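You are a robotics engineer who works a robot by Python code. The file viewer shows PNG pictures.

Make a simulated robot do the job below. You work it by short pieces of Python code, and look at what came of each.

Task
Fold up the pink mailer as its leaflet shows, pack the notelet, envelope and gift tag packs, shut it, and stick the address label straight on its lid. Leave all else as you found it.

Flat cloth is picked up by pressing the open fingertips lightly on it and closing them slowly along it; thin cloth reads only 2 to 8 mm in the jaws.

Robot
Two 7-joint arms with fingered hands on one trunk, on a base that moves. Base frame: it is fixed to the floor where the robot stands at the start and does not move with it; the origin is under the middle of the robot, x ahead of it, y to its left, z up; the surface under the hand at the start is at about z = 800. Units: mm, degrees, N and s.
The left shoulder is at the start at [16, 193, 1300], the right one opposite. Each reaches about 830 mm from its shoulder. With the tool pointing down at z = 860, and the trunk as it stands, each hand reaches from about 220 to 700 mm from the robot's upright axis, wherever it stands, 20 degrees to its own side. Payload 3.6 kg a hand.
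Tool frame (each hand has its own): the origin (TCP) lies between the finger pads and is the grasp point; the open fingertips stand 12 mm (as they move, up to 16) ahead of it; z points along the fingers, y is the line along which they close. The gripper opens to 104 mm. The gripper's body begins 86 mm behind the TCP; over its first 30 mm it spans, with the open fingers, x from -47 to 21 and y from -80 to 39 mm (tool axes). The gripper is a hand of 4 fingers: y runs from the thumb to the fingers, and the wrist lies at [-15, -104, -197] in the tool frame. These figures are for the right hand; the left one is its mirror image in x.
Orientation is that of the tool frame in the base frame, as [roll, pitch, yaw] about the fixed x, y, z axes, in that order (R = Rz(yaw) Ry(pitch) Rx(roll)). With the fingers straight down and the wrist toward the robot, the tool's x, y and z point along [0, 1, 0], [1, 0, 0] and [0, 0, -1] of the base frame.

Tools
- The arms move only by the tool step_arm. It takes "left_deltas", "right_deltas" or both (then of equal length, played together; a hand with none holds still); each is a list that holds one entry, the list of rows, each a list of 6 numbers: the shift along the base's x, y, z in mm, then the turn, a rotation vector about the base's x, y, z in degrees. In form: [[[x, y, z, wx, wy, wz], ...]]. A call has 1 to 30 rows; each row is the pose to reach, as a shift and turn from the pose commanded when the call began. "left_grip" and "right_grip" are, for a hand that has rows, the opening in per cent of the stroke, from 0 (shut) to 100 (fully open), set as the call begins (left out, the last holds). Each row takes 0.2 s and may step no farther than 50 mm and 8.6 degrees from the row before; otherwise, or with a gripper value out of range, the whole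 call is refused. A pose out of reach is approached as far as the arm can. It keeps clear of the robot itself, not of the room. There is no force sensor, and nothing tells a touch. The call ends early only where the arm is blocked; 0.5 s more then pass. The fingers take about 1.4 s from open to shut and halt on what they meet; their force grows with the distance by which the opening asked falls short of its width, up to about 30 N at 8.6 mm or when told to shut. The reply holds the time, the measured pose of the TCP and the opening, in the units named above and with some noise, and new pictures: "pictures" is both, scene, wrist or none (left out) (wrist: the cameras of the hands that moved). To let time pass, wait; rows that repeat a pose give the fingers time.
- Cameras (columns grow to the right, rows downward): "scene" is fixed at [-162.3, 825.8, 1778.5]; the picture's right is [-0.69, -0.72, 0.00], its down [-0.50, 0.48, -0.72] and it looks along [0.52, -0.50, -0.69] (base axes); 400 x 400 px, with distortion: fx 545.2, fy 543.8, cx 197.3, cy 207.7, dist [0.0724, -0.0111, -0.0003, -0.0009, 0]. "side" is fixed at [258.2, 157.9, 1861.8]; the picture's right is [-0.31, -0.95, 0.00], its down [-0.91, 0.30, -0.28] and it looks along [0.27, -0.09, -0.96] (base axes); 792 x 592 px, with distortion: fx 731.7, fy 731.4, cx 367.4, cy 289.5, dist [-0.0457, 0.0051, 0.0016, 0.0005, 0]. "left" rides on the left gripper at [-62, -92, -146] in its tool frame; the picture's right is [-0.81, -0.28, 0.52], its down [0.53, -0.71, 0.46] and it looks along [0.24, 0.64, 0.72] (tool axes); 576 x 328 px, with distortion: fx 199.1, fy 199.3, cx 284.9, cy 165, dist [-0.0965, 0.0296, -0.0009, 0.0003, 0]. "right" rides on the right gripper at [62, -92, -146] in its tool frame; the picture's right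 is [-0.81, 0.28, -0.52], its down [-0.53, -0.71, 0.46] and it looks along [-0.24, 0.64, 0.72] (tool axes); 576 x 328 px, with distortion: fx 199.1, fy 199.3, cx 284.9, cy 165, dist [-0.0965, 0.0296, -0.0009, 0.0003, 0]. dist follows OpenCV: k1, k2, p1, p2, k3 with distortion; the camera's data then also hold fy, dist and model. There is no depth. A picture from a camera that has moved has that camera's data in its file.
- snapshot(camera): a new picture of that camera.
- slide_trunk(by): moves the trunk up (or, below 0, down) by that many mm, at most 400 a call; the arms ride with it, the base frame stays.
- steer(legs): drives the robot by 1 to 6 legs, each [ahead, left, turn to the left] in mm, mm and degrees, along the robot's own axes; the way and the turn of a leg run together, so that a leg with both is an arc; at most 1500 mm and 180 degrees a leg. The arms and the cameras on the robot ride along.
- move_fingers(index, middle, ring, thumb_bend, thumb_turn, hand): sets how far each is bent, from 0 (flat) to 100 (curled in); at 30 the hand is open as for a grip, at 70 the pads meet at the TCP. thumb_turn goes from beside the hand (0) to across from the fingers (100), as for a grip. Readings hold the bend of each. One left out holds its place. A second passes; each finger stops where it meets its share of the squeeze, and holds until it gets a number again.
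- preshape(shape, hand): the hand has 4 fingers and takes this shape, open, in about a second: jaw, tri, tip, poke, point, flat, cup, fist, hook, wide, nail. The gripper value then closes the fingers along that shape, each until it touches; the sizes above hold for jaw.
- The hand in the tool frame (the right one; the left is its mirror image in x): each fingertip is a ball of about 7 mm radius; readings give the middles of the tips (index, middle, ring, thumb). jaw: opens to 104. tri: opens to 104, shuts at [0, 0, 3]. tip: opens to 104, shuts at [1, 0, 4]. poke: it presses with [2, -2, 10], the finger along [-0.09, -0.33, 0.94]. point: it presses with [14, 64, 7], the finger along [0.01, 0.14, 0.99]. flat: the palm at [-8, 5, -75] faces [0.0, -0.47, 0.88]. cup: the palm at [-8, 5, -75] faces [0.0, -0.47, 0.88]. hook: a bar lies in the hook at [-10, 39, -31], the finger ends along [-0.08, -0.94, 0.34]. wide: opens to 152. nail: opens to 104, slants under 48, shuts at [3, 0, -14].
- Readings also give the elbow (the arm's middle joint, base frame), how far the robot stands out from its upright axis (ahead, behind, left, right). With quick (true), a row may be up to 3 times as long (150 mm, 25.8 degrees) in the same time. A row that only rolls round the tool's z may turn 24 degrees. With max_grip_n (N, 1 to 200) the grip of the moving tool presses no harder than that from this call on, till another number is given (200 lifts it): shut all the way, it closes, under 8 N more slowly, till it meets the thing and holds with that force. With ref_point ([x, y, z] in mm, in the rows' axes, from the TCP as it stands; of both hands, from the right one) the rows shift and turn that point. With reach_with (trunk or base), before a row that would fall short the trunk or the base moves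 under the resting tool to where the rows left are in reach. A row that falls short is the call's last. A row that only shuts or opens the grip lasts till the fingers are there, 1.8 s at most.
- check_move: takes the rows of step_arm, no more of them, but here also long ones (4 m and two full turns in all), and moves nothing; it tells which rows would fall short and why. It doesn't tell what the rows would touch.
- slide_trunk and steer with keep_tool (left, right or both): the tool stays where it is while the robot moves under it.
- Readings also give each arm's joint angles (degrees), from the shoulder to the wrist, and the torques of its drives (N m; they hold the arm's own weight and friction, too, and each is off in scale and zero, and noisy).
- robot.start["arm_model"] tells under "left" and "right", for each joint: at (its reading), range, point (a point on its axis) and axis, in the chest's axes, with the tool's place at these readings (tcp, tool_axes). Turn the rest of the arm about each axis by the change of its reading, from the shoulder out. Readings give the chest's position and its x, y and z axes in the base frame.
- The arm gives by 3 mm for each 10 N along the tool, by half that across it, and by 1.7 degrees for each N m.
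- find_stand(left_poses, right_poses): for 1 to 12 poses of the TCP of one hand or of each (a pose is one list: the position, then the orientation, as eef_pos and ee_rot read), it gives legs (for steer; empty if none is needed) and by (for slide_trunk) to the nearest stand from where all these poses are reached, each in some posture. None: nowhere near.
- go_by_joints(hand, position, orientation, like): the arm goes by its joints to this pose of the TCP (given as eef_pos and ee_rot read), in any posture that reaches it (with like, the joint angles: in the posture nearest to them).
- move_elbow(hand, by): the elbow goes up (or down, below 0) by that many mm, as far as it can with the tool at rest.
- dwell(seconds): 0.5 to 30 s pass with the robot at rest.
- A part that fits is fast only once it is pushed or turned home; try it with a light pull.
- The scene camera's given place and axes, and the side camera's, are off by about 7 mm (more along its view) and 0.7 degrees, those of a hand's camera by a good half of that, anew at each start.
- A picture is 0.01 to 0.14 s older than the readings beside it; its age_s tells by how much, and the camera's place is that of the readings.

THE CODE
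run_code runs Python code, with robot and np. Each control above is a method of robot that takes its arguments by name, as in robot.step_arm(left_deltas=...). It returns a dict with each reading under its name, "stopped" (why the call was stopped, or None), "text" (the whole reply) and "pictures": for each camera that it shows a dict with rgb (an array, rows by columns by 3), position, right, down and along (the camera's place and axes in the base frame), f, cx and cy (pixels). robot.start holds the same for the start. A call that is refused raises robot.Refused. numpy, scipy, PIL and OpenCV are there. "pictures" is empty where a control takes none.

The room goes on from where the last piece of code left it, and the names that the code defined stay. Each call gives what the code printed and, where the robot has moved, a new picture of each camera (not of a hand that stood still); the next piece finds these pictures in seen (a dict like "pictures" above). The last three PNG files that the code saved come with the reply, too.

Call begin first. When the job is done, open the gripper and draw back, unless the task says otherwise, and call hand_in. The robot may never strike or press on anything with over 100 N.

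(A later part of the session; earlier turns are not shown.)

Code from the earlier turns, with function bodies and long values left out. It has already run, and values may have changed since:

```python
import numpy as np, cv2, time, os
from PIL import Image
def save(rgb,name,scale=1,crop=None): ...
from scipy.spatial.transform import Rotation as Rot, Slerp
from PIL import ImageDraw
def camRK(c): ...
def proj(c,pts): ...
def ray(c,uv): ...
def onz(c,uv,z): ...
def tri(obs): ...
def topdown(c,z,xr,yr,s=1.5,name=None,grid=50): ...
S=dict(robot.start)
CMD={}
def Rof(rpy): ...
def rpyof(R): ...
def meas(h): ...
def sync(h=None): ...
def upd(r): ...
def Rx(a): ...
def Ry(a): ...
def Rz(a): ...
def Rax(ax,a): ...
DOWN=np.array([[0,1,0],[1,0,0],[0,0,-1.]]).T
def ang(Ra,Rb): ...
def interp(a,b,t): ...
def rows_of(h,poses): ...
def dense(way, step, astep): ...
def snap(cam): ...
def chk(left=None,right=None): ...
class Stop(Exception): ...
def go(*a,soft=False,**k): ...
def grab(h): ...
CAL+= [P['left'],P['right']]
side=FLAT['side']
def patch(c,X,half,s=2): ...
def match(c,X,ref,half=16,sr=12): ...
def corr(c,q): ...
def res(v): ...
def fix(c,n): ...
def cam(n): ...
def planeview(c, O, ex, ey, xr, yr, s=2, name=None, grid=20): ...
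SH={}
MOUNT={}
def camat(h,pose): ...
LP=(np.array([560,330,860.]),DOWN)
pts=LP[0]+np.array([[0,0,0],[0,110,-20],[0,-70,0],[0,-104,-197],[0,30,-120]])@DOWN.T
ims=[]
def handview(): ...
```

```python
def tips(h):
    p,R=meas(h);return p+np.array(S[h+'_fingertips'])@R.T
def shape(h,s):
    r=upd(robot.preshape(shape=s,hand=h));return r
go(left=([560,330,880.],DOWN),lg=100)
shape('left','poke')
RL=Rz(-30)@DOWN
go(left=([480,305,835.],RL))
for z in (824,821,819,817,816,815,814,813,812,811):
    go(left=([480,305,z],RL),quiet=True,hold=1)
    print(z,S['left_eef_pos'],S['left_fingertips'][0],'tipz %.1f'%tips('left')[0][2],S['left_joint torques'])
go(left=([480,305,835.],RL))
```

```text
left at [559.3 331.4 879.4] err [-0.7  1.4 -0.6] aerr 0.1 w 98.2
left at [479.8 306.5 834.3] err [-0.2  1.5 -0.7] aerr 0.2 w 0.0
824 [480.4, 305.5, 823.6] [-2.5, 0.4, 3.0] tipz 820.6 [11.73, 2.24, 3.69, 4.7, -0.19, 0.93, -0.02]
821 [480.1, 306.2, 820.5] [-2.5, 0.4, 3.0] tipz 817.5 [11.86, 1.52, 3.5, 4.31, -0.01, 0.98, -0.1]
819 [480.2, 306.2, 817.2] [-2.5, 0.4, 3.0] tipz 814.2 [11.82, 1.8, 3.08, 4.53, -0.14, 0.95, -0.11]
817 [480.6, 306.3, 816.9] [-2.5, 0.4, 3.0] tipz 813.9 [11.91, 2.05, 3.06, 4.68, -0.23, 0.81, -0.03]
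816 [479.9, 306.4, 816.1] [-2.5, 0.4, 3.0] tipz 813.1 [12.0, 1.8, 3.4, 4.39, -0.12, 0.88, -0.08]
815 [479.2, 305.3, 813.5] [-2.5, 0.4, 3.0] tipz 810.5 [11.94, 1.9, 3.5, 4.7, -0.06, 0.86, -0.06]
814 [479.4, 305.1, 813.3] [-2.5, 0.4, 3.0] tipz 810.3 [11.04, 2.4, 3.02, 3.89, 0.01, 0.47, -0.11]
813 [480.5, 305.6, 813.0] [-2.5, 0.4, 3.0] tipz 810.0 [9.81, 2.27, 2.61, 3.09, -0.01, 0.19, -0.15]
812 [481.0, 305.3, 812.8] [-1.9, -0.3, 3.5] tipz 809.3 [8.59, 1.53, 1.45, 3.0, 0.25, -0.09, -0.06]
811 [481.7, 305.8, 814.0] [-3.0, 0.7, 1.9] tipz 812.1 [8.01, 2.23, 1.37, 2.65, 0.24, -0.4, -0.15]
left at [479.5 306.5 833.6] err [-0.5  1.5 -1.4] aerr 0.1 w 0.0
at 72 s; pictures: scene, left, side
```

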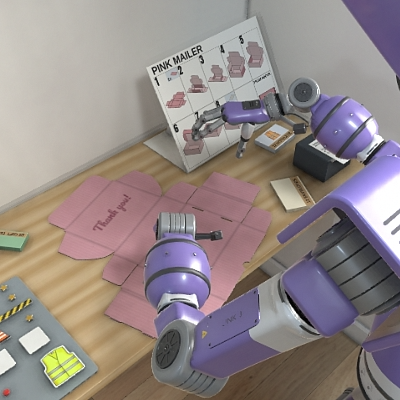

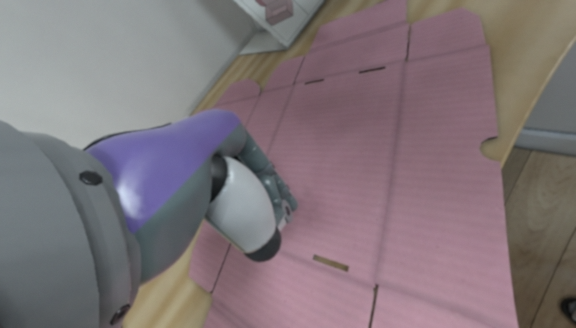

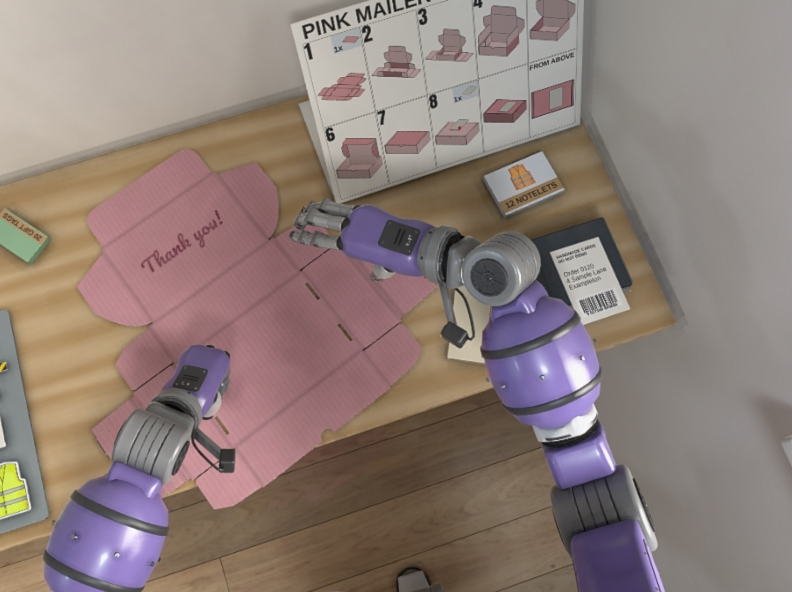

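```python
ZC=803.3
AM=robot.start['arm_model']
def fk(h,q=None):
    m=AM[h];q=S[h+'_joint angles'] if q is None else q
    R=np.eye(3);t=np.zeros(3);ps=[];axs=[]
    for j in range(7):
        p=R@np.array(m['point'][j])+t;a=R@np.array(m['axis'][j]);ps.append(p);axs.append(a)
        Q=Rax(a,q[j]-m['at'][j]);R=Q@R;t=Q@(t-p)+p
    Cx=np.array(S['chest axes']).T;c0=np.array(S['chest position'])
    W=lambda x:Cx@x+c0
    return W(R@np.array(m['tcp'])+t),Cx@R@np.array(m['tool_axes']).T,np.array([W(p) for p in ps]),np.array([Cx@a for a in axs])
def force(h,tau0,pt=None):
    p,R,ps,axs=fk(h);pt=p if pt is None else pt
    J=np.cross(axs,(pt-ps)/1000.);w=1/np.array([.3,.3,.25,.2,.08,.08,.05])
    d=-(np.array(S[h+'_joint torques'])-tau0)
    return np.linalg.lstsq(J*w[:,None],d*w,rcond=None)[0]
def tau(h): return np.array(S[h+'_joint torques'])
print(fk('left')[0],S['left_eef_pos'])
print('edge',onz(fix(side,'side'),[(60,533),(110,517),(400,418),(600,351)],800))
shape('right','poke')
BOX=[507.8,234.7,19.65]
def bw(a,b,z=0,B=None):
    B=B or BOX;return Rz(B[2])@np.array([a,b,0.])+np.array([B[0],B[1],ZC+z])
def two(B,z): 
    return (bw(20,80,z,B),Rz(B[2]-40)@DOWN),(bw(20,-80,z,B),Rz(B[2]+30)@DOWN)
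l,r_=two(BOX,60);go(left=l,right=r_)
l,r_=two(BOX,16);go(left=l,right=r_,hold=1);t0=[tau('left'),tau('right')]
print(S['left_fingertips'][0],S['right_fingertips'][0])
l,r_=two(BOX,8.5);go(left=l,right=r_,step=3,hold=1)
print(force('left',t0[0]).round(1),force('right',t0[1]).round(1),tips('left')[0],tips('right')[0])
```

```text
[481.13320407 306.93984894 835.16673513] [479.5, 306.5, 833.6]
edge [[ 357.76777109  582.78200973  800.        ]
 [ 357.2581948   510.31540518  800.        ]
 [ 361.25241454   78.42849072  800.        ]
 [ 360.95819496 -236.36245081  800.        ]]
left at [500.3 317.9 862.5] err [ 0.6  1.1 -0.8] aerr 0.4 w 0.0
right at [553.7 164.7 863.5] err [ 0.2 -1.4  0.2] aerr 0.4 w 0.0
left at [500.6 318.5 821.1] err [0.9 1.7 1.8] aerr 0.4 w 0.0
right at [553.2 166.1 819.8] err [-0.3  0.   0.5] aerr 0.3 w 0.0
[-1.8, 0.9, 2.5] [2.0, 0.6, 3.0]
left at [500.5 316.8 814. ] err [0.8 0.  2.2] aerr 0.5 w 0.0
right at [556.  166.5 813.3] err [2.5 0.4 1.5] aerr 0.5 w 0.0
[2.2 0.4 4.8] [-0.6 -0.6  4.4] [500.71480334 314.78531328 811.51104501] [553.56980608 167.01079938 810.38054089]
at 77 s; pictures: scene, right, left, side
```

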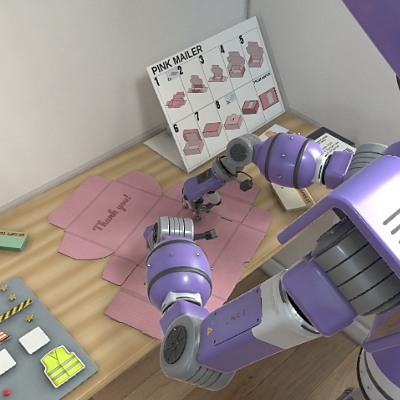

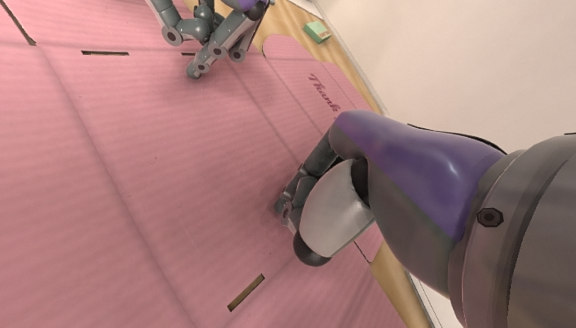

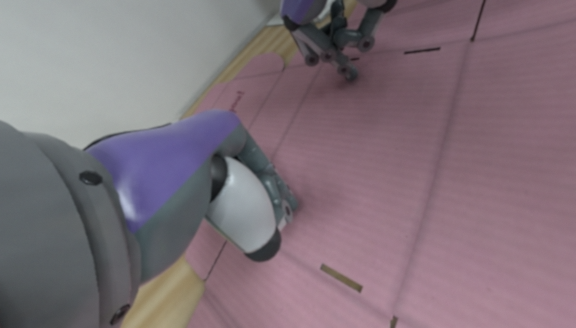

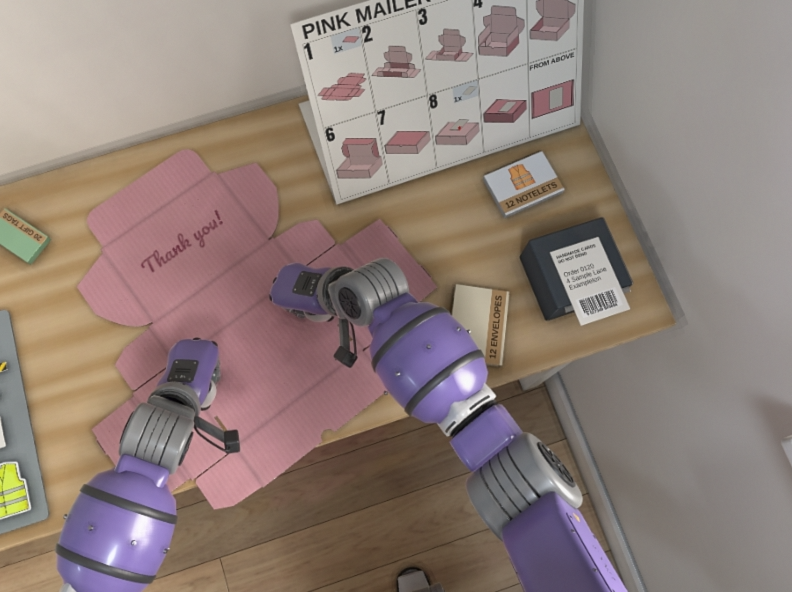

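```python
# ---- model of the mailer
def mirror(pl): return [(a,-b) for a,b in pl]
PAN={ # name:(parent, hinge point (a,b), hinge axis, outline)
 'base':(None,None,None,[(-76.5,-118),(76.5,-118),(76.5,118),(-76.5,118)]),
 'F':('base',(-76.5,0),(0,1,0),[(-76.5,-115),(-76.5,115),(-147,115),(-147,-115)]),
 'B':('base',(76.5,0),(0,-1,0),[(76.5,-115),(76.5,115),(147,115),(147,-115)]),
 'lid':('B',(147,0),(0,-1,0),[(147,-107),(147,107),(297,107),(297,-107)]),
 'T':('lid',(297,0),(0,-1,0),[(297,-103),(297,103),(345,103),(357,97),(362,85),(362,-85),(357,-97),(345,-103)])}
for sd,sg in(('L',1),('R',-1)):
    f=(lambda pl:pl) if sg>0 else mirror
    PAN['eF'+sd]=('F',(0,115*sg),(sg,0,0),f([(-80,115),(-80,187.5),(-130,187.5),(-142,163),(-146,115)]))
    PAN['eB'+sd]=('B',(0,115*sg),(sg,0,0),f([(80,115),(80,187.5),(130,187.5),(142,163),(146,115)]))
    PAN['o'+sd]=('base',(0,118*sg),(sg,0,0),f([(-78,118),(78,118),(78,188.5),(-78,188.5)]))
    PAN['r'+sd]=('o'+sd,(0,188.5*sg),(sg,0,0),f([(-74,188.5),(74,188.5),(74,196),(-74,196)]))
    PAN['i'+sd]=('r'+sd,(0,196*sg),(sg,0,0),f([(-74,196),(74,196),(71,265),(-71,265)]))
    PAN['w'+sd]=('lid',(0,107*sg),(sg,0,0),f([(149,107),(153,125),(166,141),(190,158),(213,169),(268,169),(290,107)]))
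ANG={k:0. for k in PAN if k!='base'}
def frames(A=None,B=None):
    A=dict(ANG,**(A or {}));B=B or BOX
    R0=Rz(B[2])
    if len(B)>3: R0=R0@Ry(B[4])@Rx(B[5])
    T={'base':(R0,np.array([B[0],B[1],ZC+(B[3] if len(B)>3 else 0)]))}
    def get(k):
        if k not in T:
            par,hp,ax,_=PAN[k];R,t=get(par);Q=Rax(ax,A[k]);h=np.array([*hp,-1.3])
            T[k]=(R@Q,t+R@(h-Q@h))
        return T[k]
    for k in PAN: get(k)
    return T
def pw(k,a,b,z=0,A=None,B=None):
    R,t=frames(A,B)[k];return t+R@np.array([a,b,z],float)
def polys(A=None,B=None,z=0):
    T=frames(A,B);return {k:np.c_[np.array(PAN[k][3],float),np.full(len(PAN[k][3]),z)]@T[k][0].T+T[k][1] for k in PAN}
SLOTS=[[(s*25,t*109.7),(s*56,t*109.7),(s*56,t*114.3),(s*25,t*114.3)] for s in(1,-1) for t in(1,-1)]
def overlay(c,name=None,A=None,B=None,scale=2,crop=None,only=None,pts=None):
    im=Image.fromarray(c['rgb'])
    crop=crop or (0,0,im.width,im.height)
    im=im.crop(crop);im=im.resize((int(im.width*scale),int(im.height*scale)),Image.LANCZOS)
    D=ImageDraw.Draw(im,'RGBA');PL=polys(A,B);T=frames(A,B)
    for i,s in enumerate(SLOTS): PL['s%d'%i]=np.c_[np.array(s),np.zeros(4)]@T['base'][0].T+T['base'][1]
    to=lambda X:(proj(c,X)+0.5-np.array(crop[:2]))*scale
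    for k,pl in PL.items():
        if only is not None and k not in only: continue
        for i in range(len(pl)):
            seg=to(np.linspace(pl[i],pl[(i+1)%len(pl)],8))
            if np.isfinite(seg).all() and abs(seg).max()<5000: D.line([tuple(x) for x in seg],fill=(0,255,255,150))
    if pts is not None:
        for u,v in to(np.array(pts)):
            if np.isfinite(u): D.ellipse([u-3,v-3,u+3,v+3],outline=(255,255,0,255))
    if name: im.save(name)
    return np.array(im)
B0=np.array(BOX);B1=np.array([438,285,0.])
def Bt(t): 
    b=B0+(B1-B0)*t;b[1]=B0[1]+(B1[1]-B0[1])*min(1,t*1.3);return list(b)
W=[two(Bt(t),8.5) for t in np.linspace(0,0.5,9)[1:]]
go(left=[w[0] for w in W],right=[w[1] for w in W],step=8)
BOX=Bt(.5)
overlay(cam('side'),'a.png',scale=2.2,crop=(40,130,540,560))
```

```text
left at [479.3 347.5 813.6] err [ 0.3 -2.1  1.8] aerr 0.3 w 0.0
right at [506.  193.  814.2] err [-0.3  1.   2.4] aerr 0.5 w 0.0
at 79 s; pictures: scene, right, left, side, a.png
```

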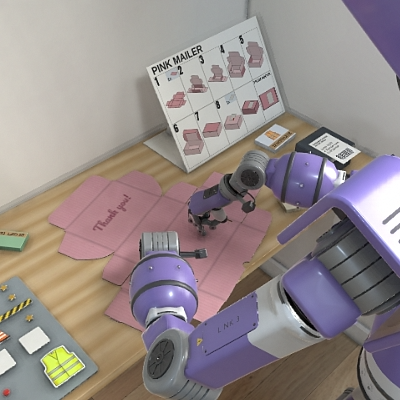

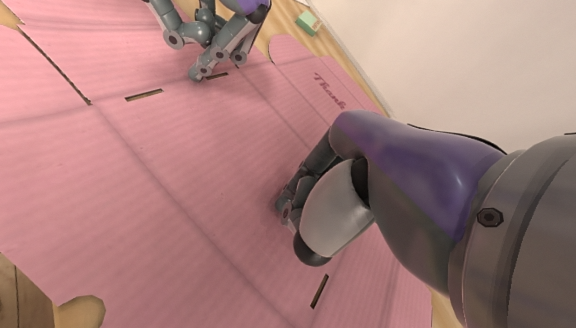

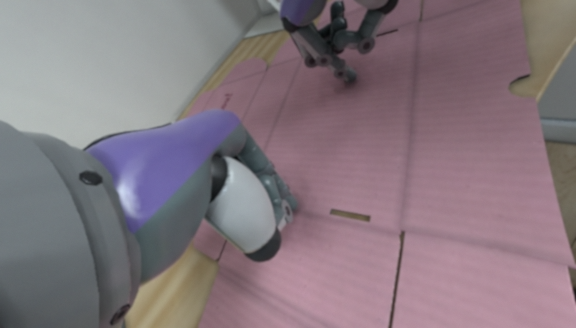

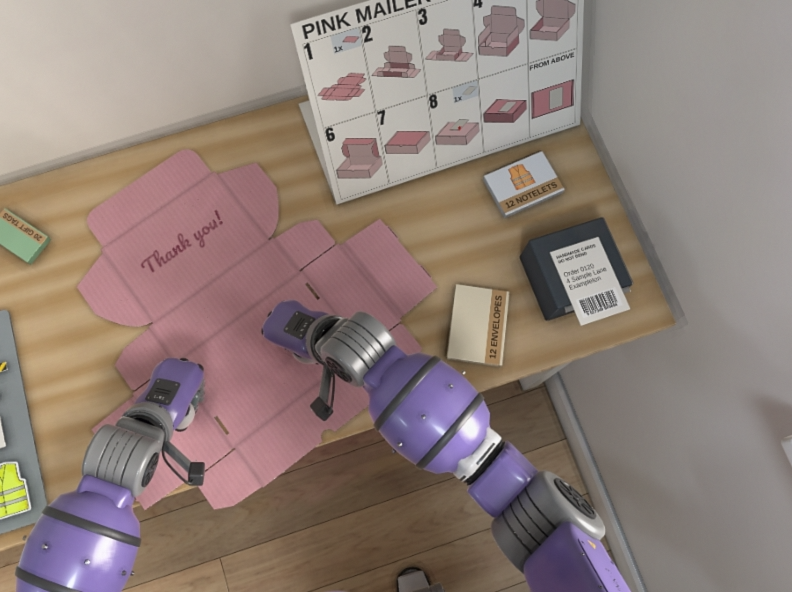

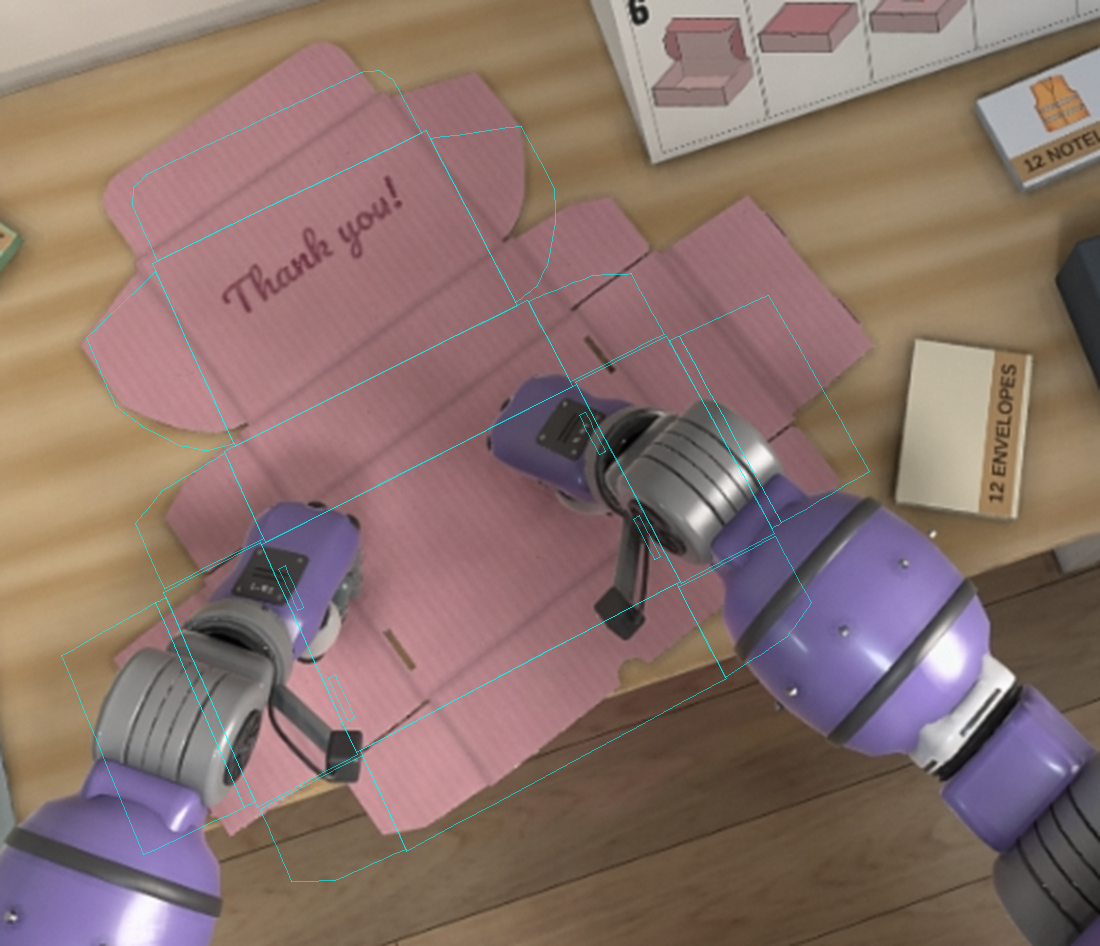

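```python
BOX=[507.8,234.7,19.65]
def up(h,d): return (CMD[h][0]+np.array([0,0,d]),CMD[h][1])
def sh(h,d): return (CMD[h][0]+np.array(d,float),CMD[h][1])
go(left=up('left',60),right=up('right',60))
go(left=([480,440,900],Rz(-30)@DOWN))
shape('right','jaw')
RR=Rz(45)@DOWN
go(right=(bw(10,-10,40),RR))
go(right=(bw(10,-10,18),RR),hold=1);t0=tau('right');print(S['right_fingertips'])
for z in(12,10,8,6):
    go(right=(bw(10,-10,z),RR),hold=1,quiet=True);print(z,force('right',t0).round(1),tips('right')[:,2].round(1),S['right_fingertips'])
for i in range(3):
    go(right=sh('right',[-6,6,0]),step=3,quiet=True);print(force('right',t0).round(1),S['right_fingertips'])
overlay(cam('side'),'a.png',scale=2.2,crop=(40,130,540,560))
```

```text
left at [479.5 350.7 870.3] err [ 0.5  1.1 -1.5] aerr 0.2 w 0.0
right at [506.7 193.9 872.8] err [0.4 1.9 1. ] aerr 0.6 w 0.0
left at [480.2 442.8 900.1] err [0.2 2.8 0.1] aerr 0.2 w 0.0
right at [520.3 229.4 843. ] err [-0.3  0.8 -0.3] aerr 0.3 w 103.3
right at [520.6 228.3 821.9] err [ 0.  -0.3  0.6] aerr 0.4 w 103.3
[[6.5, 53.9, 3.6], [-10.8, 59.3, 4.2], [-27.7, 58.8, 0.3], [-0.4, -59.7, 2.1]]
12 [-0.2  0.3  0.1] [811.8 811.2 815.2 813.9] [[6.5, 53.9, 3.6], [-10.8, 59.3, 4.2], [-27.7, 58.8, 0.3], [-0.4, -59.7, 2.1]]
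10 [-0.2 -0.   1.6] [810.6 810.1 814.  812.3] [[6.5, 53.9, 3.6], [-10.8, 59.3, 4.2], [-27.7, 58.8, 0.3], [-0.4, -59.7, 2.1]]
8 [ 0.6 -0.3  4.2] [811.3 811.3 814.9 812.1] [[6.5, 53.9, 3.6], [-9.9, 57.5, 3.8], [-27.7, 58.8, 0.3], [-0.4, -59.7, 2.1]]
6 [ 0.9 -0.3  5.7] [810.  809.5 813.7 810.4] [[6.5, 53.9, 3.6], [-11.6, 59.4, 4.3], [-27.7, 58.8, 0.3], [-0.4, -59.7, 2.1]]
[ 2.9 -2.   7.1] [[6.5, 53.9, 3.6], [-12.1, 61.3, 4.1], [-27.7, 58.8, 0.3], [-0.4, -59.7, 2.1]]
[ 3.6 -0.5  5.7] [[6.0, 57.9, 1.3], [-10.4, 59.4, 3.8], [-27.7, 58.8, 0.3], [-0.4, -59.7, 2.1]]
[ 3.4 -1.5  7. ] [[6.0, 57.9, 1.3], [-10.9, 57.6, 3.0], [-27.7, 58.8, 0.3], [-0.4, -59.7, 2.1]]
at 90 s; pictures: scene, right, left, side, a.png
```

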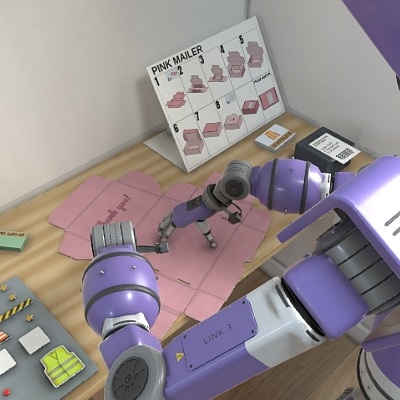

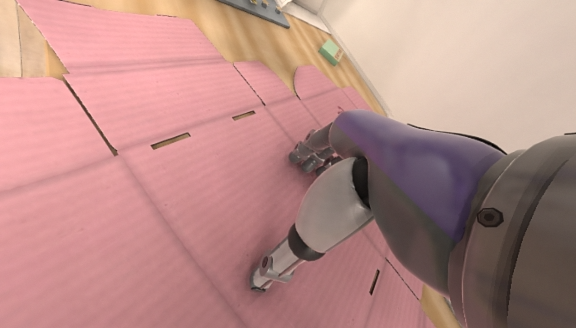

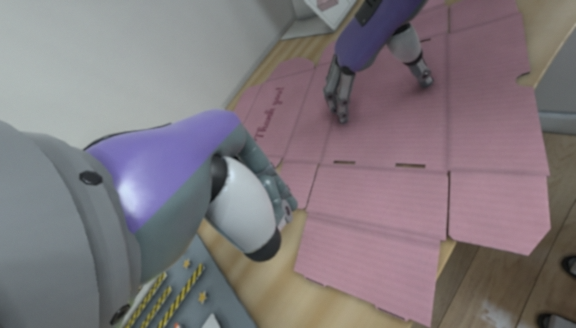

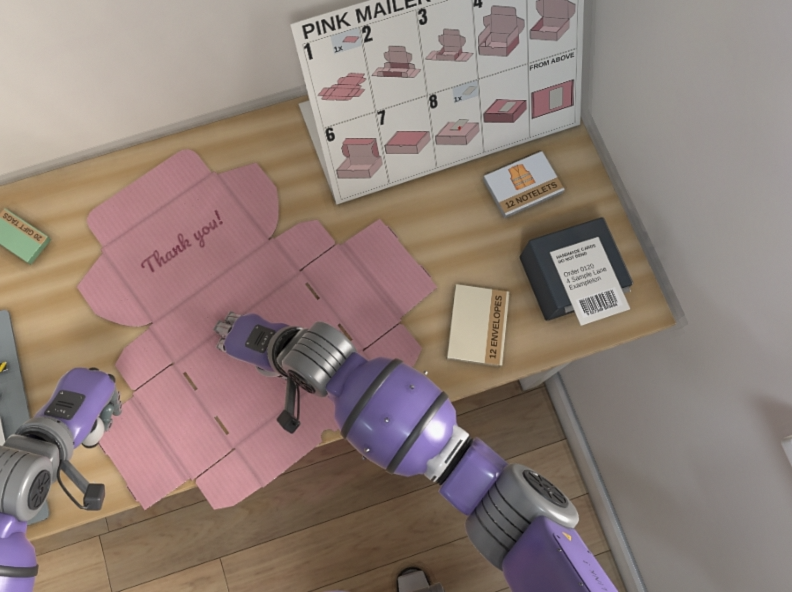

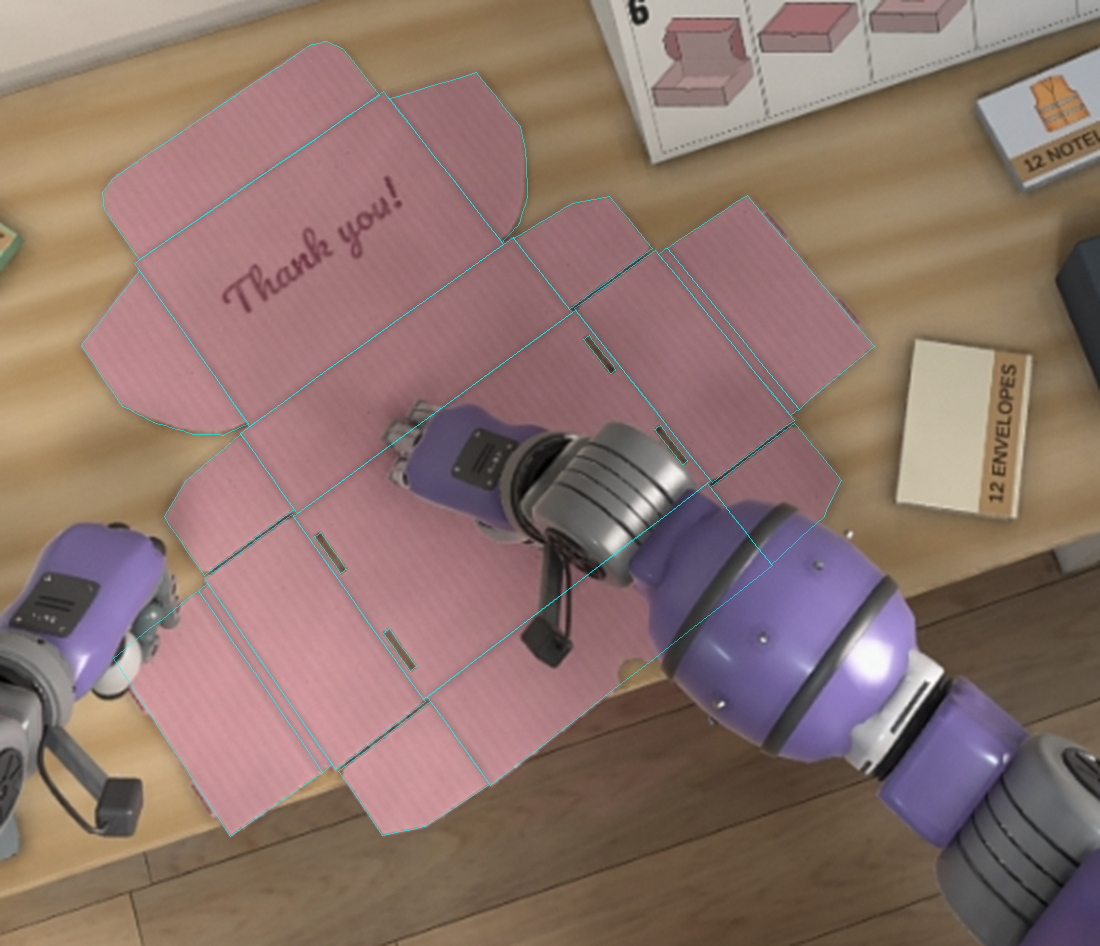

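```python
go(right=up('right',60))
shape('right','poke')
def tipoff(h,i=0): return np.array(S[h+'_fingertips'][i],float)
def tp(h,p,R,i=0,off=None): return (np.array(p,float)-R@(tipoff(h,i) if off is None else np.array(off,float)),R)
OL,OR_=tipoff('left'),tipoff('right');print(OL,OR_)
def notch(B,z,a=153,b=140):
    return tp('left',bw(a,b,z,B),Rz(B[2]-35)@DOWN,off=OL),tp('right',bw(a,-b,z,B),Rz(B[2]+5)@DOWN,off=OR_)
l,r_=notch(BOX,50);print(chk(l,r_))
go(left=l,right=r_)
l,r_=notch(BOX,12);go(left=l,right=r_,hold=1);t0=[tau('left'),tau('right')]
for z in(7,5,4,3):
    l,r_=notch(BOX,z);go(left=l,right=r_,quiet=True,hold=1)
    print(z,force('left',t0[0]).round(1),force('right',t0[1]).round(1),tips('left')[0].round(1),tips('right')[0].round(1))
```

```text
right at [502.  245.4 870.8] err [-0.6 -1.2  1.5] aerr 0.4 w 101.3
[-1.8 -0.7  3. ] [1.9 4.1 3.5]
right hand would fall short: row 1 (row 1: the arm is stretched; short by 58.0 mm and 5.0 degrees; the last pose is in reach with the trunk moved by -150.0 mm; with reach_with the robot looks for a place from which the rows are in reach)
left fingertips at the last pose, as now bent (base frame): [[605.0, 418.0, 852.0], [604.0, 430.0, 902.0], [606.0, 446.0, 910.0], [601.0, 415.0, 896.0]]
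right fingertips at the last pose, as now bent (base frame): [[699.0, 155.0, 853.0], [697.0, 142.0, 902.0], [699.0, 126.0, 908.0], [691.0, 163.0, 895.0]]
left at [589.7 423.6 860.5] err [-16.3   4.1   4.2] aerr 2.1 w 0.0
right at [644.4 175.  861. ] err [-51.6  24.1   4.2] aerr 5.2 w 0.0
left at [587.4 424.3 841.8] err [-18.6   4.8  23.5] aerr 2.2 w 0.0
right at [642.5 175.3 859.3] err [-53.5  24.4  40.5] aerr 5.2 w 0.0
7 [ 0.5  0.1 -0.1] [-0.8 -0.8  0.3] [588.2 421.5 833. ] [641.3 177.4 851. ]
5 [-0.6 -0.3  0.4] [ 0.5  0.1 -1. ] [588.9 421.6 831.2] [641.4 177.5 851.2]
4 [-1.1  0.2  1.5] [ 0.7  0.3 -1.2] [589.5 420.4 829.6] [638.9 179.6 851.6]
3 [ 0.5 -0.3 -0.5] [-0.2 -0.7 -0.2] [588.8 421.4 829. ] [638.7 178.6 849. ]
at 99 s; pictures: scene, right, left, side
```

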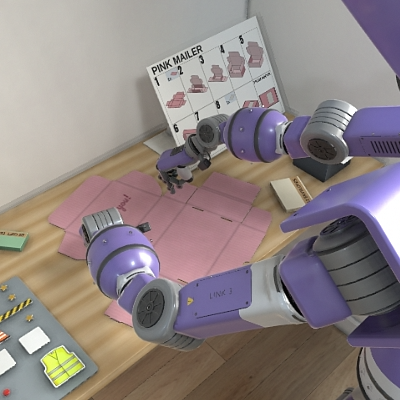

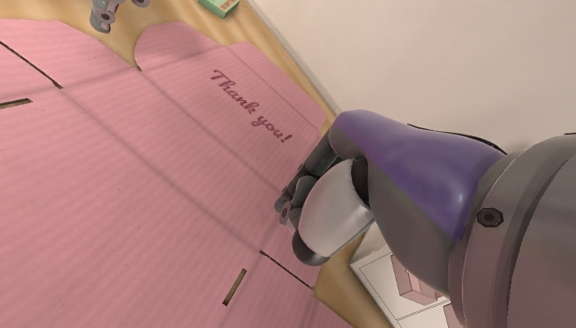

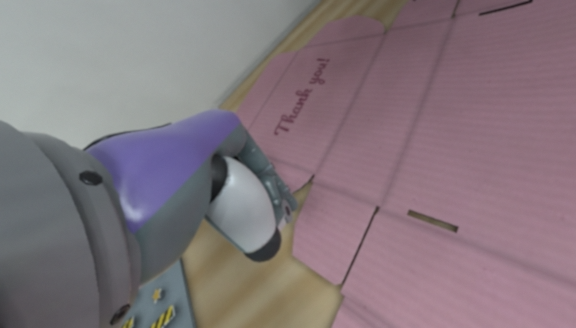

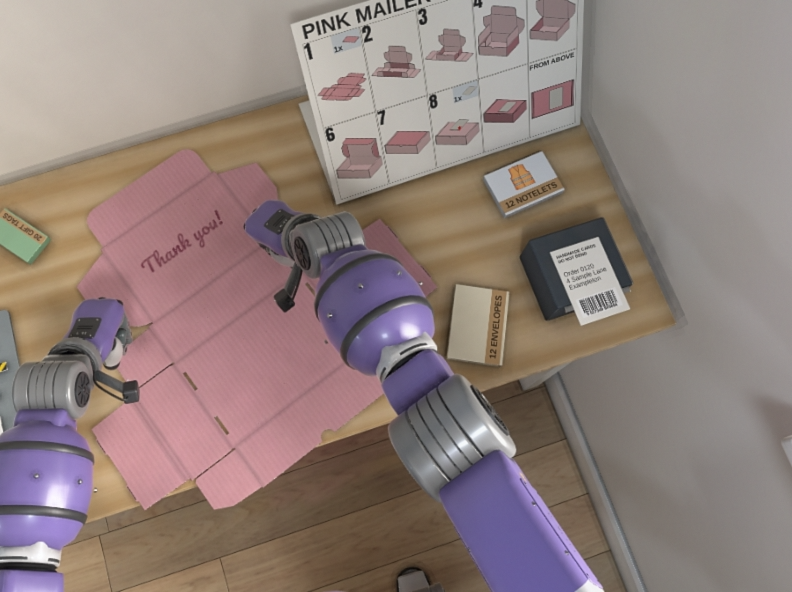

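```python
r=robot.dwell(seconds=0.5);upd(r);sync()
def go(left=None,right=None,step=30,astep=7,lg=None,rg=None,pics=None,hold=0,quiet=False,soft=False,check=True,**kw):
    way={}
    for h,w in(('left',left),('right',right)):
        if w is None: continue
        if isinstance(w,tuple): w=[w]
        way[h]=list(w)
    m=max(len(w) for w in way.values())
    for h in way: way[h]+= [way[h][-1]]*(m-len(way[h]))
    D=dense(way,step,astep)
    for h in D: D[h]+=[D[h][-1]]*hold
    n=len(D[list(D)[0]]);r=None
    for i in range(0,n,30):
        a={h+'_deltas':[rows_of(h,D[h][i:i+30])] for h in D}
        if check and 'reach_with' not in kw:
            t=robot.check_move(**a)['text']
            if 'every row is in reach' not in t: raise Stop(t.split('fingertips at')[0])
        a.update(kw)
        if lg is not None and i==0: a['left_grip']=lg
        if rg is not None and i==0: a['right_grip']=rg
        if pics and i+30>=n: a['pictures']=pics
        r=upd(robot.step_arm(**a))
        for h in D: CMD[h]=D[h][i:i+30][-1]
        extra=[l for l in r['text'].split('\n') if not any(l.startswith(k) for k in('time_s','left_','right_','left joints','right joints','trunk travel','robot x','stands out','chest ','pictures'))]
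        if extra and not r['stopped']: print('TEXT:',extra)
        if r['stopped'] or any('short' in l for l in extra):
            print('STOPPED:',r['stopped'])
            for h in D:
                print(h,'aim',CMD[h][0].round(1),'is',S[h+'_eef_pos']);sync(h)
            if soft: return r
            raise Stop(r['stopped'])
    if not quiet:
        for h in D:
            p,R=meas(h);print(h,'at',p,'err',(p-CMD[h][0]).round(1),'aerr %.1f'%ang(R,CMD[h][1]),'w',S[h+'_width'],'q',np.round(S[h+'_joint angles']).astype(int))
    return r
def resync(n=4):
    acc={'left':[],'right':[]}
    for i in range(n):
        upd(robot.dwell(seconds=0.5))
        for h in acc: acc[h].append(meas(h))
    for h in acc: CMD[h]=(np.mean([a[0] for a in acc[h]],0),Rot.from_matrix(np.array([a[1] for a in acc[h]])).mean().as_matrix())
go(left=sh('left',[-30,0,70]),right=sh('right',[-40,0,60]))
r=upd(robot.slide_trunk(by=-100,keep_tool='both'));print(r['text']);resync()
l,r_=notch(BOX,3);print(chk(l,r_))
```

```text
left at [561.  423.4 902.5] err [1.  0.4 0.4] aerr 0.3 w 0.0 q [ 49  35 -42  80  43 -56  10]
right at [601.2 175.  913.3] err [ 1.2 -1.6  1.5] aerr 0.4 w 0.0 q [ 53   6 -30  63  28 -62  -7]
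time_s: 103.1
left_eef_pos: [561.7, 422.8, 903.9]
left_ee_rot: [179.8, 0.0, 72.6]
left_width: 0.0
left_shape: poke
left_bend: [71.0, 93.0, 95.0, 100.0, 100.0]
left_fingertips: [[-1.8, -0.7, 3.0], [8.9, -4.7, -47.1], [24.4, -6.4, -55.6], [-6.0, -4.0, -40.8]]
left_joint angles: [63.9, 43.3, -33.5, 104.2, 45.7, -74.8, 18.4]
left_joint torques: [12.62, 4.81, 4.19, 2.81, -0.23, 1.0, -0.11]
left_elbow: [229.6, 609.7, 1015.3]
right_eef_pos: [601.1, 174.7, 914.1]
right_ee_rot: [180.0, 0.3, 119.4]
right_width: 0.0
right_shape: poke
right_bend: [71.0, 93.0, 95.0, 100.0, 100.0]
right_fingertips: [[2.5, 0.1, 2.6], [-9.4, -3.7, -46.5], [-25.1, -6.8, -55.5], [5.1, -3.2, -40.8]]
right_joint angles: [68.1, 9.2, -26.6, 90.0, 27.2, -85.8, 1.8]
right_joint torques: [14.73, -1.5, 2.77, 4.99, -0.11, 0.8, 0.03]
right_elbow: [289.4, -10.5, 977.1]
trunk travel left (down, up): [-422.0, 114.0]
robot x, y, heading: [-0.8, 219.0, 0.1]
stands out: [653.0, 260.0, 474.0, 296.0]
chest position: [46.8, 217.3, 1198.7]
chest axes: [[0.8968, 0.0031, -0.4425], [-0.0034, 1.0, 0.0], [0.4425, 0.0015, 0.8968]]
every row is in reach
left fingertips at the last pose, as now bent (base frame): [[606.0, 417.0, 805.0], [605.0, 429.0, 855.0], [607.0, 445.0, 863.0], [602.0, 414.0, 849.0]]
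right fingertips at the last pose, as now bent (base frame): [[695.0, 153.0, 806.0], [695.0, 141.0, 856.0], [699.0, 125.0, 864.0], [690.0, 155.0, 850.0]]
at 105 s; pictures: scene, right, left, side
```

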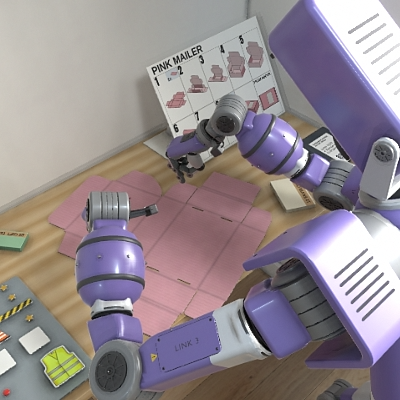

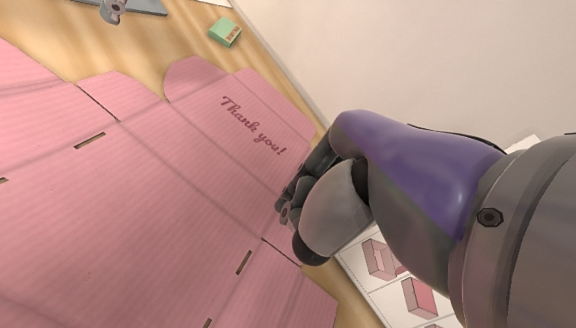

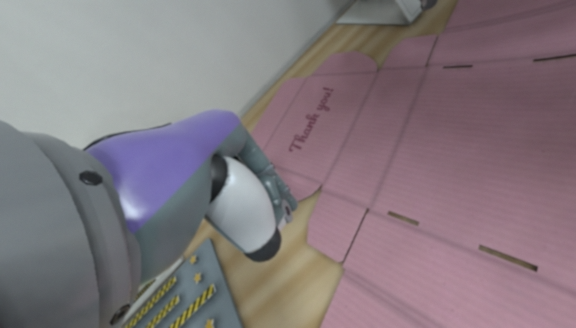

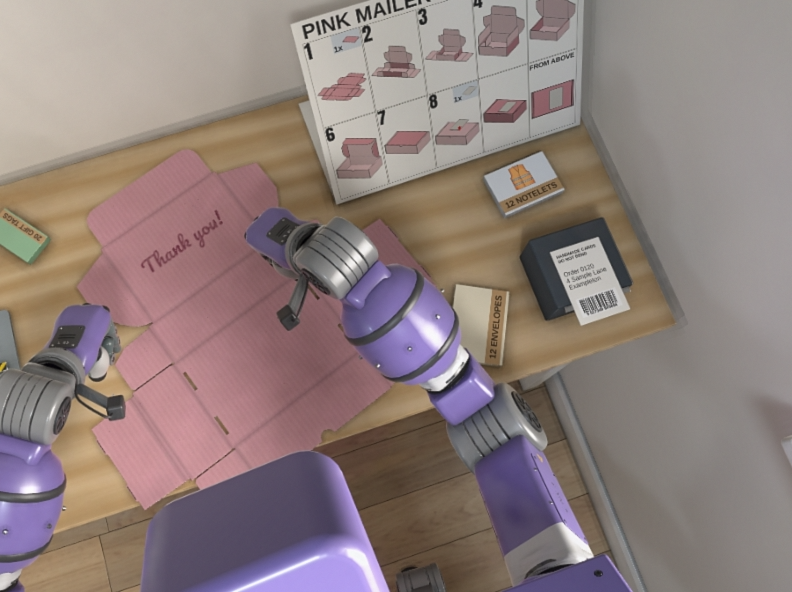

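```python
OL,OR_=tipoff('left'),tipoff('right')
l,r_=notch(BOX,40);go(left=l,right=r_)
l,r_=notch(BOX,12);go(left=l,right=r_,hold=1);t0=[tau('left'),tau('right')]
for z in(7,5,4,3,2):
    l,r_=notch(BOX,z);go(left=l,right=r_,quiet=True,hold=1)
    print(z,force('left',t0[0]).round(1),force('right',t0[1]).round(1),tips('left')[0].round(1),tips('right')[0].round(1))
print(bw(153,140),bw(153,-140))
```

```text
left at [606.  419.8 845.5] err [ 0.   0.3 -0.8] aerr 0.4 w 0.0 q [ 65  36 -37  88  41 -67  14]
right at [700.5 153.5 846. ] err [0.6 1.5 0.1] aerr 0.3 w 0.0 q [ 82   6 -32  49  32 -61  -6]
left at [605.8 419.2 817.9] err [-0.2 -0.3 -0.4] aerr 0.4 w 0.0 q [ 64  35 -38  85  39 -63  13]
right at [699.3 152.6 818.9] err [-0.6  0.6  1. ] aerr 0.3 w 0.0 q [ 80   5 -32  45  32 -56  -8]
7 [-1.2  0.6  1.8] [-0.5 -0.6  0.8] [606.  416.5 809.9] [699.7 153.7 809.1]
5 [ 0.5 -0.3  0.1] [-0.7 -0.8  1.5] [605.1 417.5 807.1] [698.8 154.  809. ]
4 [1.3 0.6 3.8] [ 0.4 -1.   3.6] [605.6 416.7 807.3] [698.5 155.3 808. ]
3 [ 0.7 -0.2  4.9] [ 0.9 -0.6  6.3] [605.2 416.9 806.8] [698.3 154.8 808.4]
2 [ 2.9 -1.2  5.1] [ 0.2 -0.3  7.1] [606.1 416.3 807.3] [698.7 155.4 808.4]
[604.81165078 417.99686198 803.3       ] [698.96824258 154.30284191 803.3       ]
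at 110 s; pictures: scene, right, left, side
```

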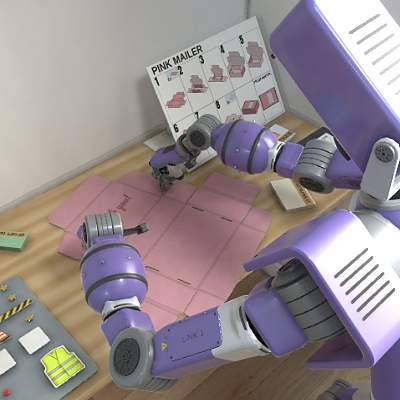

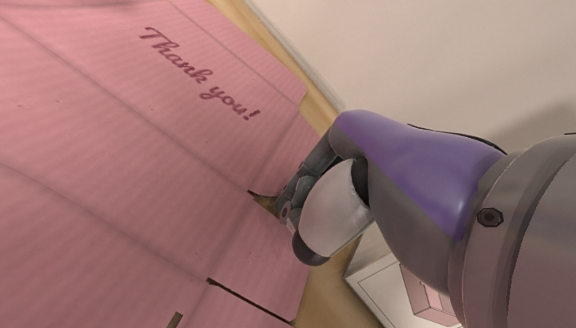

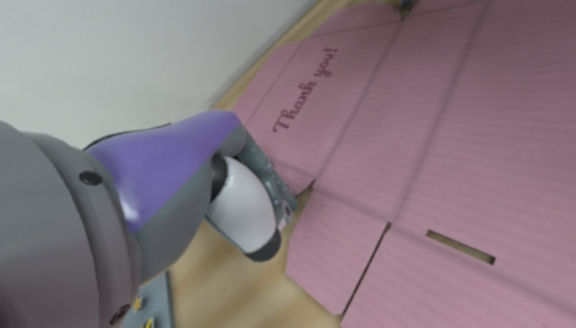

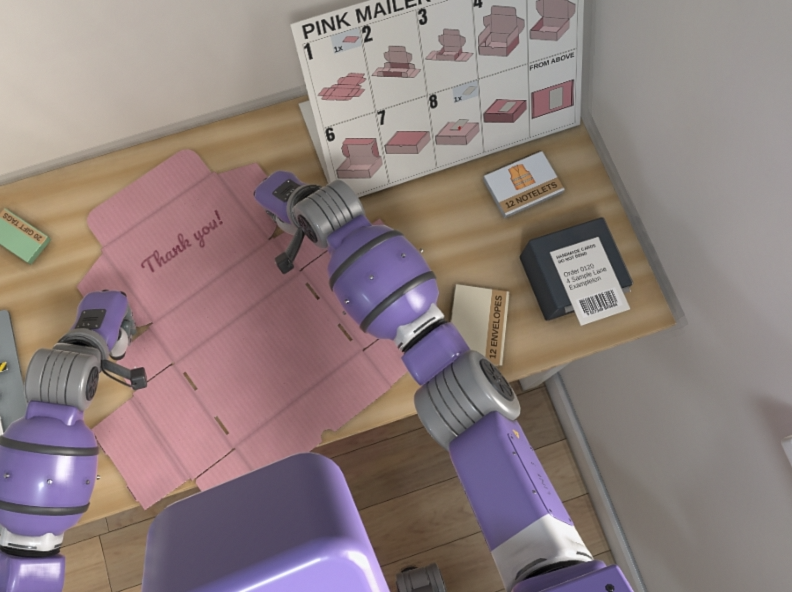

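```python
l,r_=notch(BOX,4.2,151,135);go(left=l,right=r_,step=3)
W=[notch(Bt(t),4.2,151,135) for t in np.linspace(0,0.4,9)[1:]]
go(left=[w[0] for w in W],right=[w[1] for w in W],step=7)
BOX=Bt(.4)
overlay(cam('side'),'a.png',scale=2.2,crop=(40,130,540,560))
```

```text
left at [608.3 413.5 811.4] err [ 2.5 -0.7  0.9] aerr 0.4 w 0.0 q [ 63  34 -38  84  38 -62  14]
right at [696.2 155.9 810.9] err [-0.2 -0.1  0.8] aerr 0.2 w 0.0 q [ 79   4 -32  45  32 -56  -7]
left at [601.5 425.2 811.9] err [ 0.  -0.   1.4] aerr 0.5 w 0.0 q [ 64  36 -38  83  47 -59   2]
right at [656.3 156.8 811. ] err [ 0.4 -0.3  0.9] aerr 0.3 w 0.0 q [ 69   8 -33  67  21 -64  10]
at 113 s; pictures: scene, right, left, side, a.png
```

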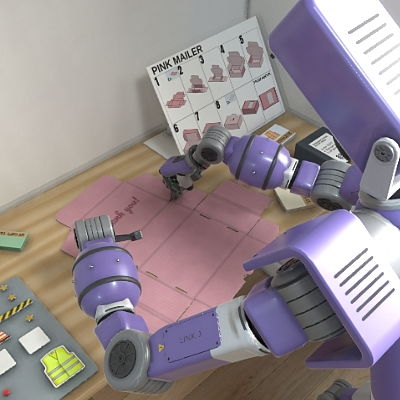

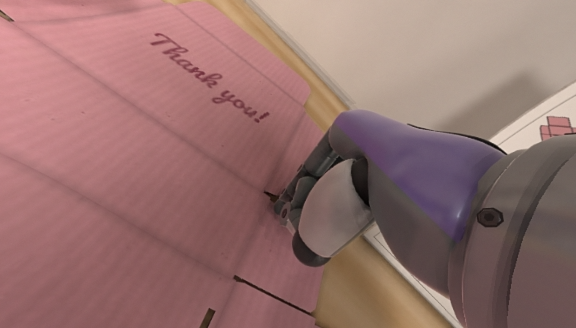

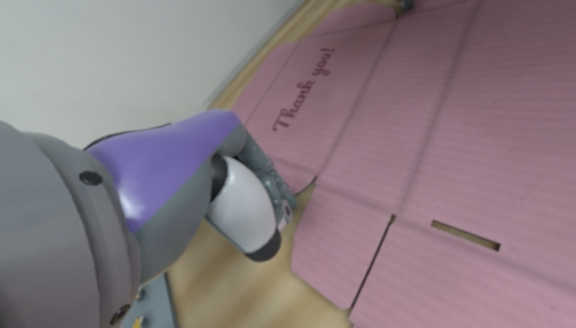

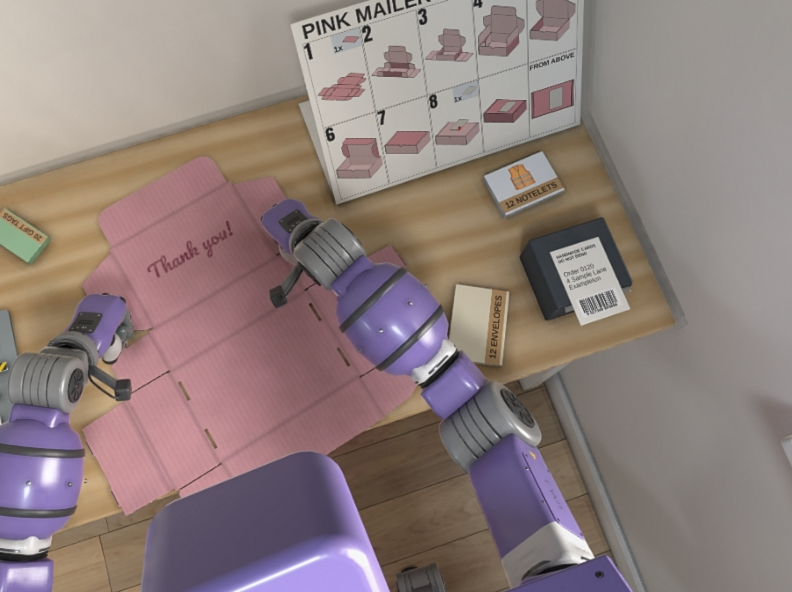

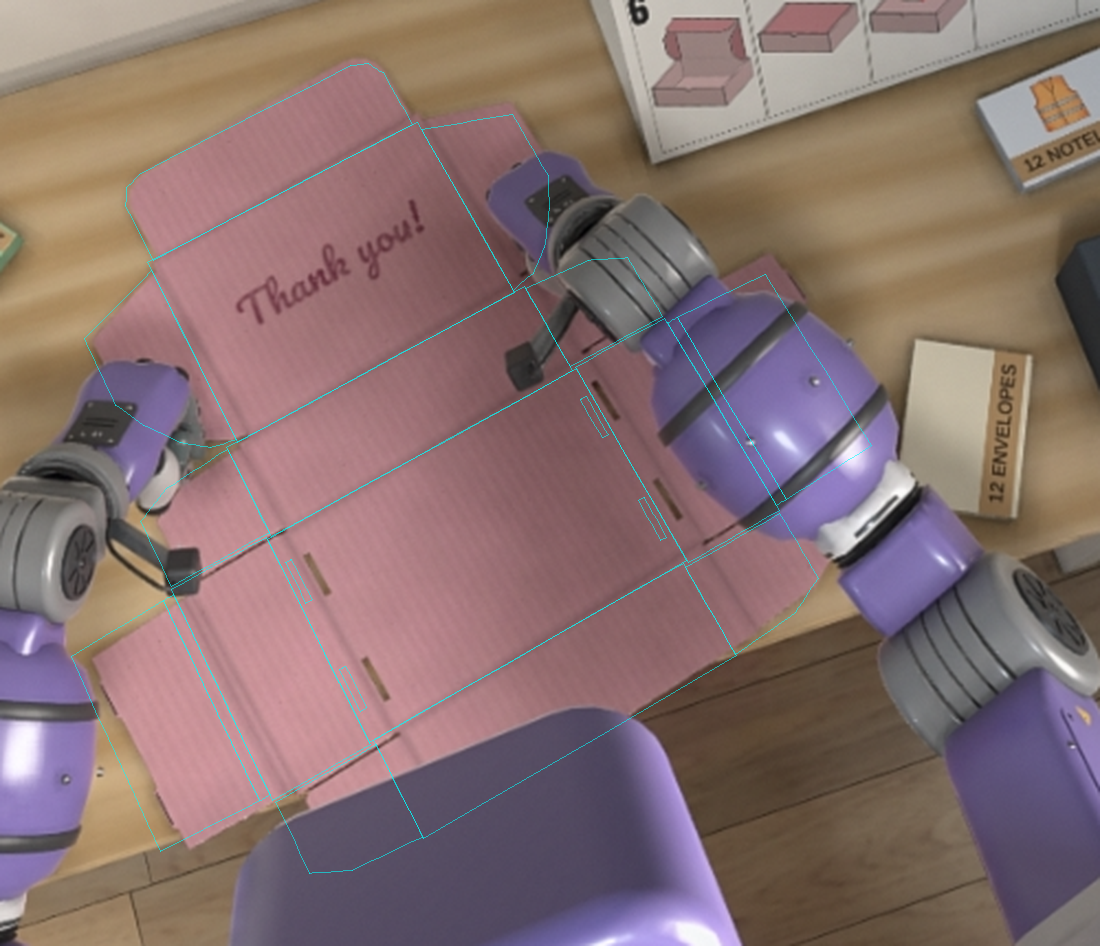

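```python
Bs=np.array(Bt(.4));Be=np.array([432,296,-1.])
def Bt2(t):
    b=Bs+(Be-Bs)*t;b[1]=Bs[1]+(Be[1]-Bs[1])*min(1,t*1.6);return list(b)
W=[notch(Bt2(t),4.2,151,135) for t in np.linspace(0,1,13)[1:]]
go(left=[w[0] for w in W],right=[w[1] for w in W],step=7)
go(left=sh('left',[3,5,0]),right=sh('right',[3,-8,0]),step=4)
go(left=up('left',70),right=up('right',70))
go(left=([540,540,950],Rz(-30)@DOWN),right=([540,20,950],Rz(20)@DOWN))
r=upd(robot.slide_trunk(by=100,keep_tool='both'));resync()
BOX=[432,285,0]
overlay(cam('side'),'a.png',scale=2.2,crop=(40,130,540,560))
```

```text
left at [587.8 430.1 810.9] err [0.8 0.7 0.4] aerr 0.4 w 0.0 q [ 64  39 -38  82  60 -59 -15]
right at [580.4 156.2 809.9] err [-0.3  0.3 -0.2] aerr 0.4 w 0.0 q [ 58  14 -37  91  10 -77  33]
left at [590.3 433.4 809.8] err [ 0.3 -1.  -0.7] aerr 0.4 w 0.0 q [ 64  39 -38  81  60 -59 -17]
right at [581.4 149.7 811.8] err [-2.3  1.8  1.7] aerr 0.4 w 0.0 q [ 58  14 -37  91  11 -77  33]
left at [591.4 434.3 877.6] err [ 1.4 -0.1 -2.9] aerr 0.3 w 0.0 q [ 69  41 -36  87  62 -67 -12]
right at [581.8 148.4 877.6] err [-1.9  0.5 -2.5] aerr 0.5 w 0.0 q [ 63  14 -34  98  14 -88  32]
left at [540.5 539.1 950. ] err [ 0.5 -0.9  0. ] aerr 0.3 w 0.0 q [ 64  60 -27  97  74 -70 -10]
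right at [538.9  21.3 949.3] err [-1.1  1.3 -0.7] aerr 0.3 w 0.0 q [ 60  35 -18 111  44 -90  11]
at 125 s; pictures: scene, right, left, side, a.png
```

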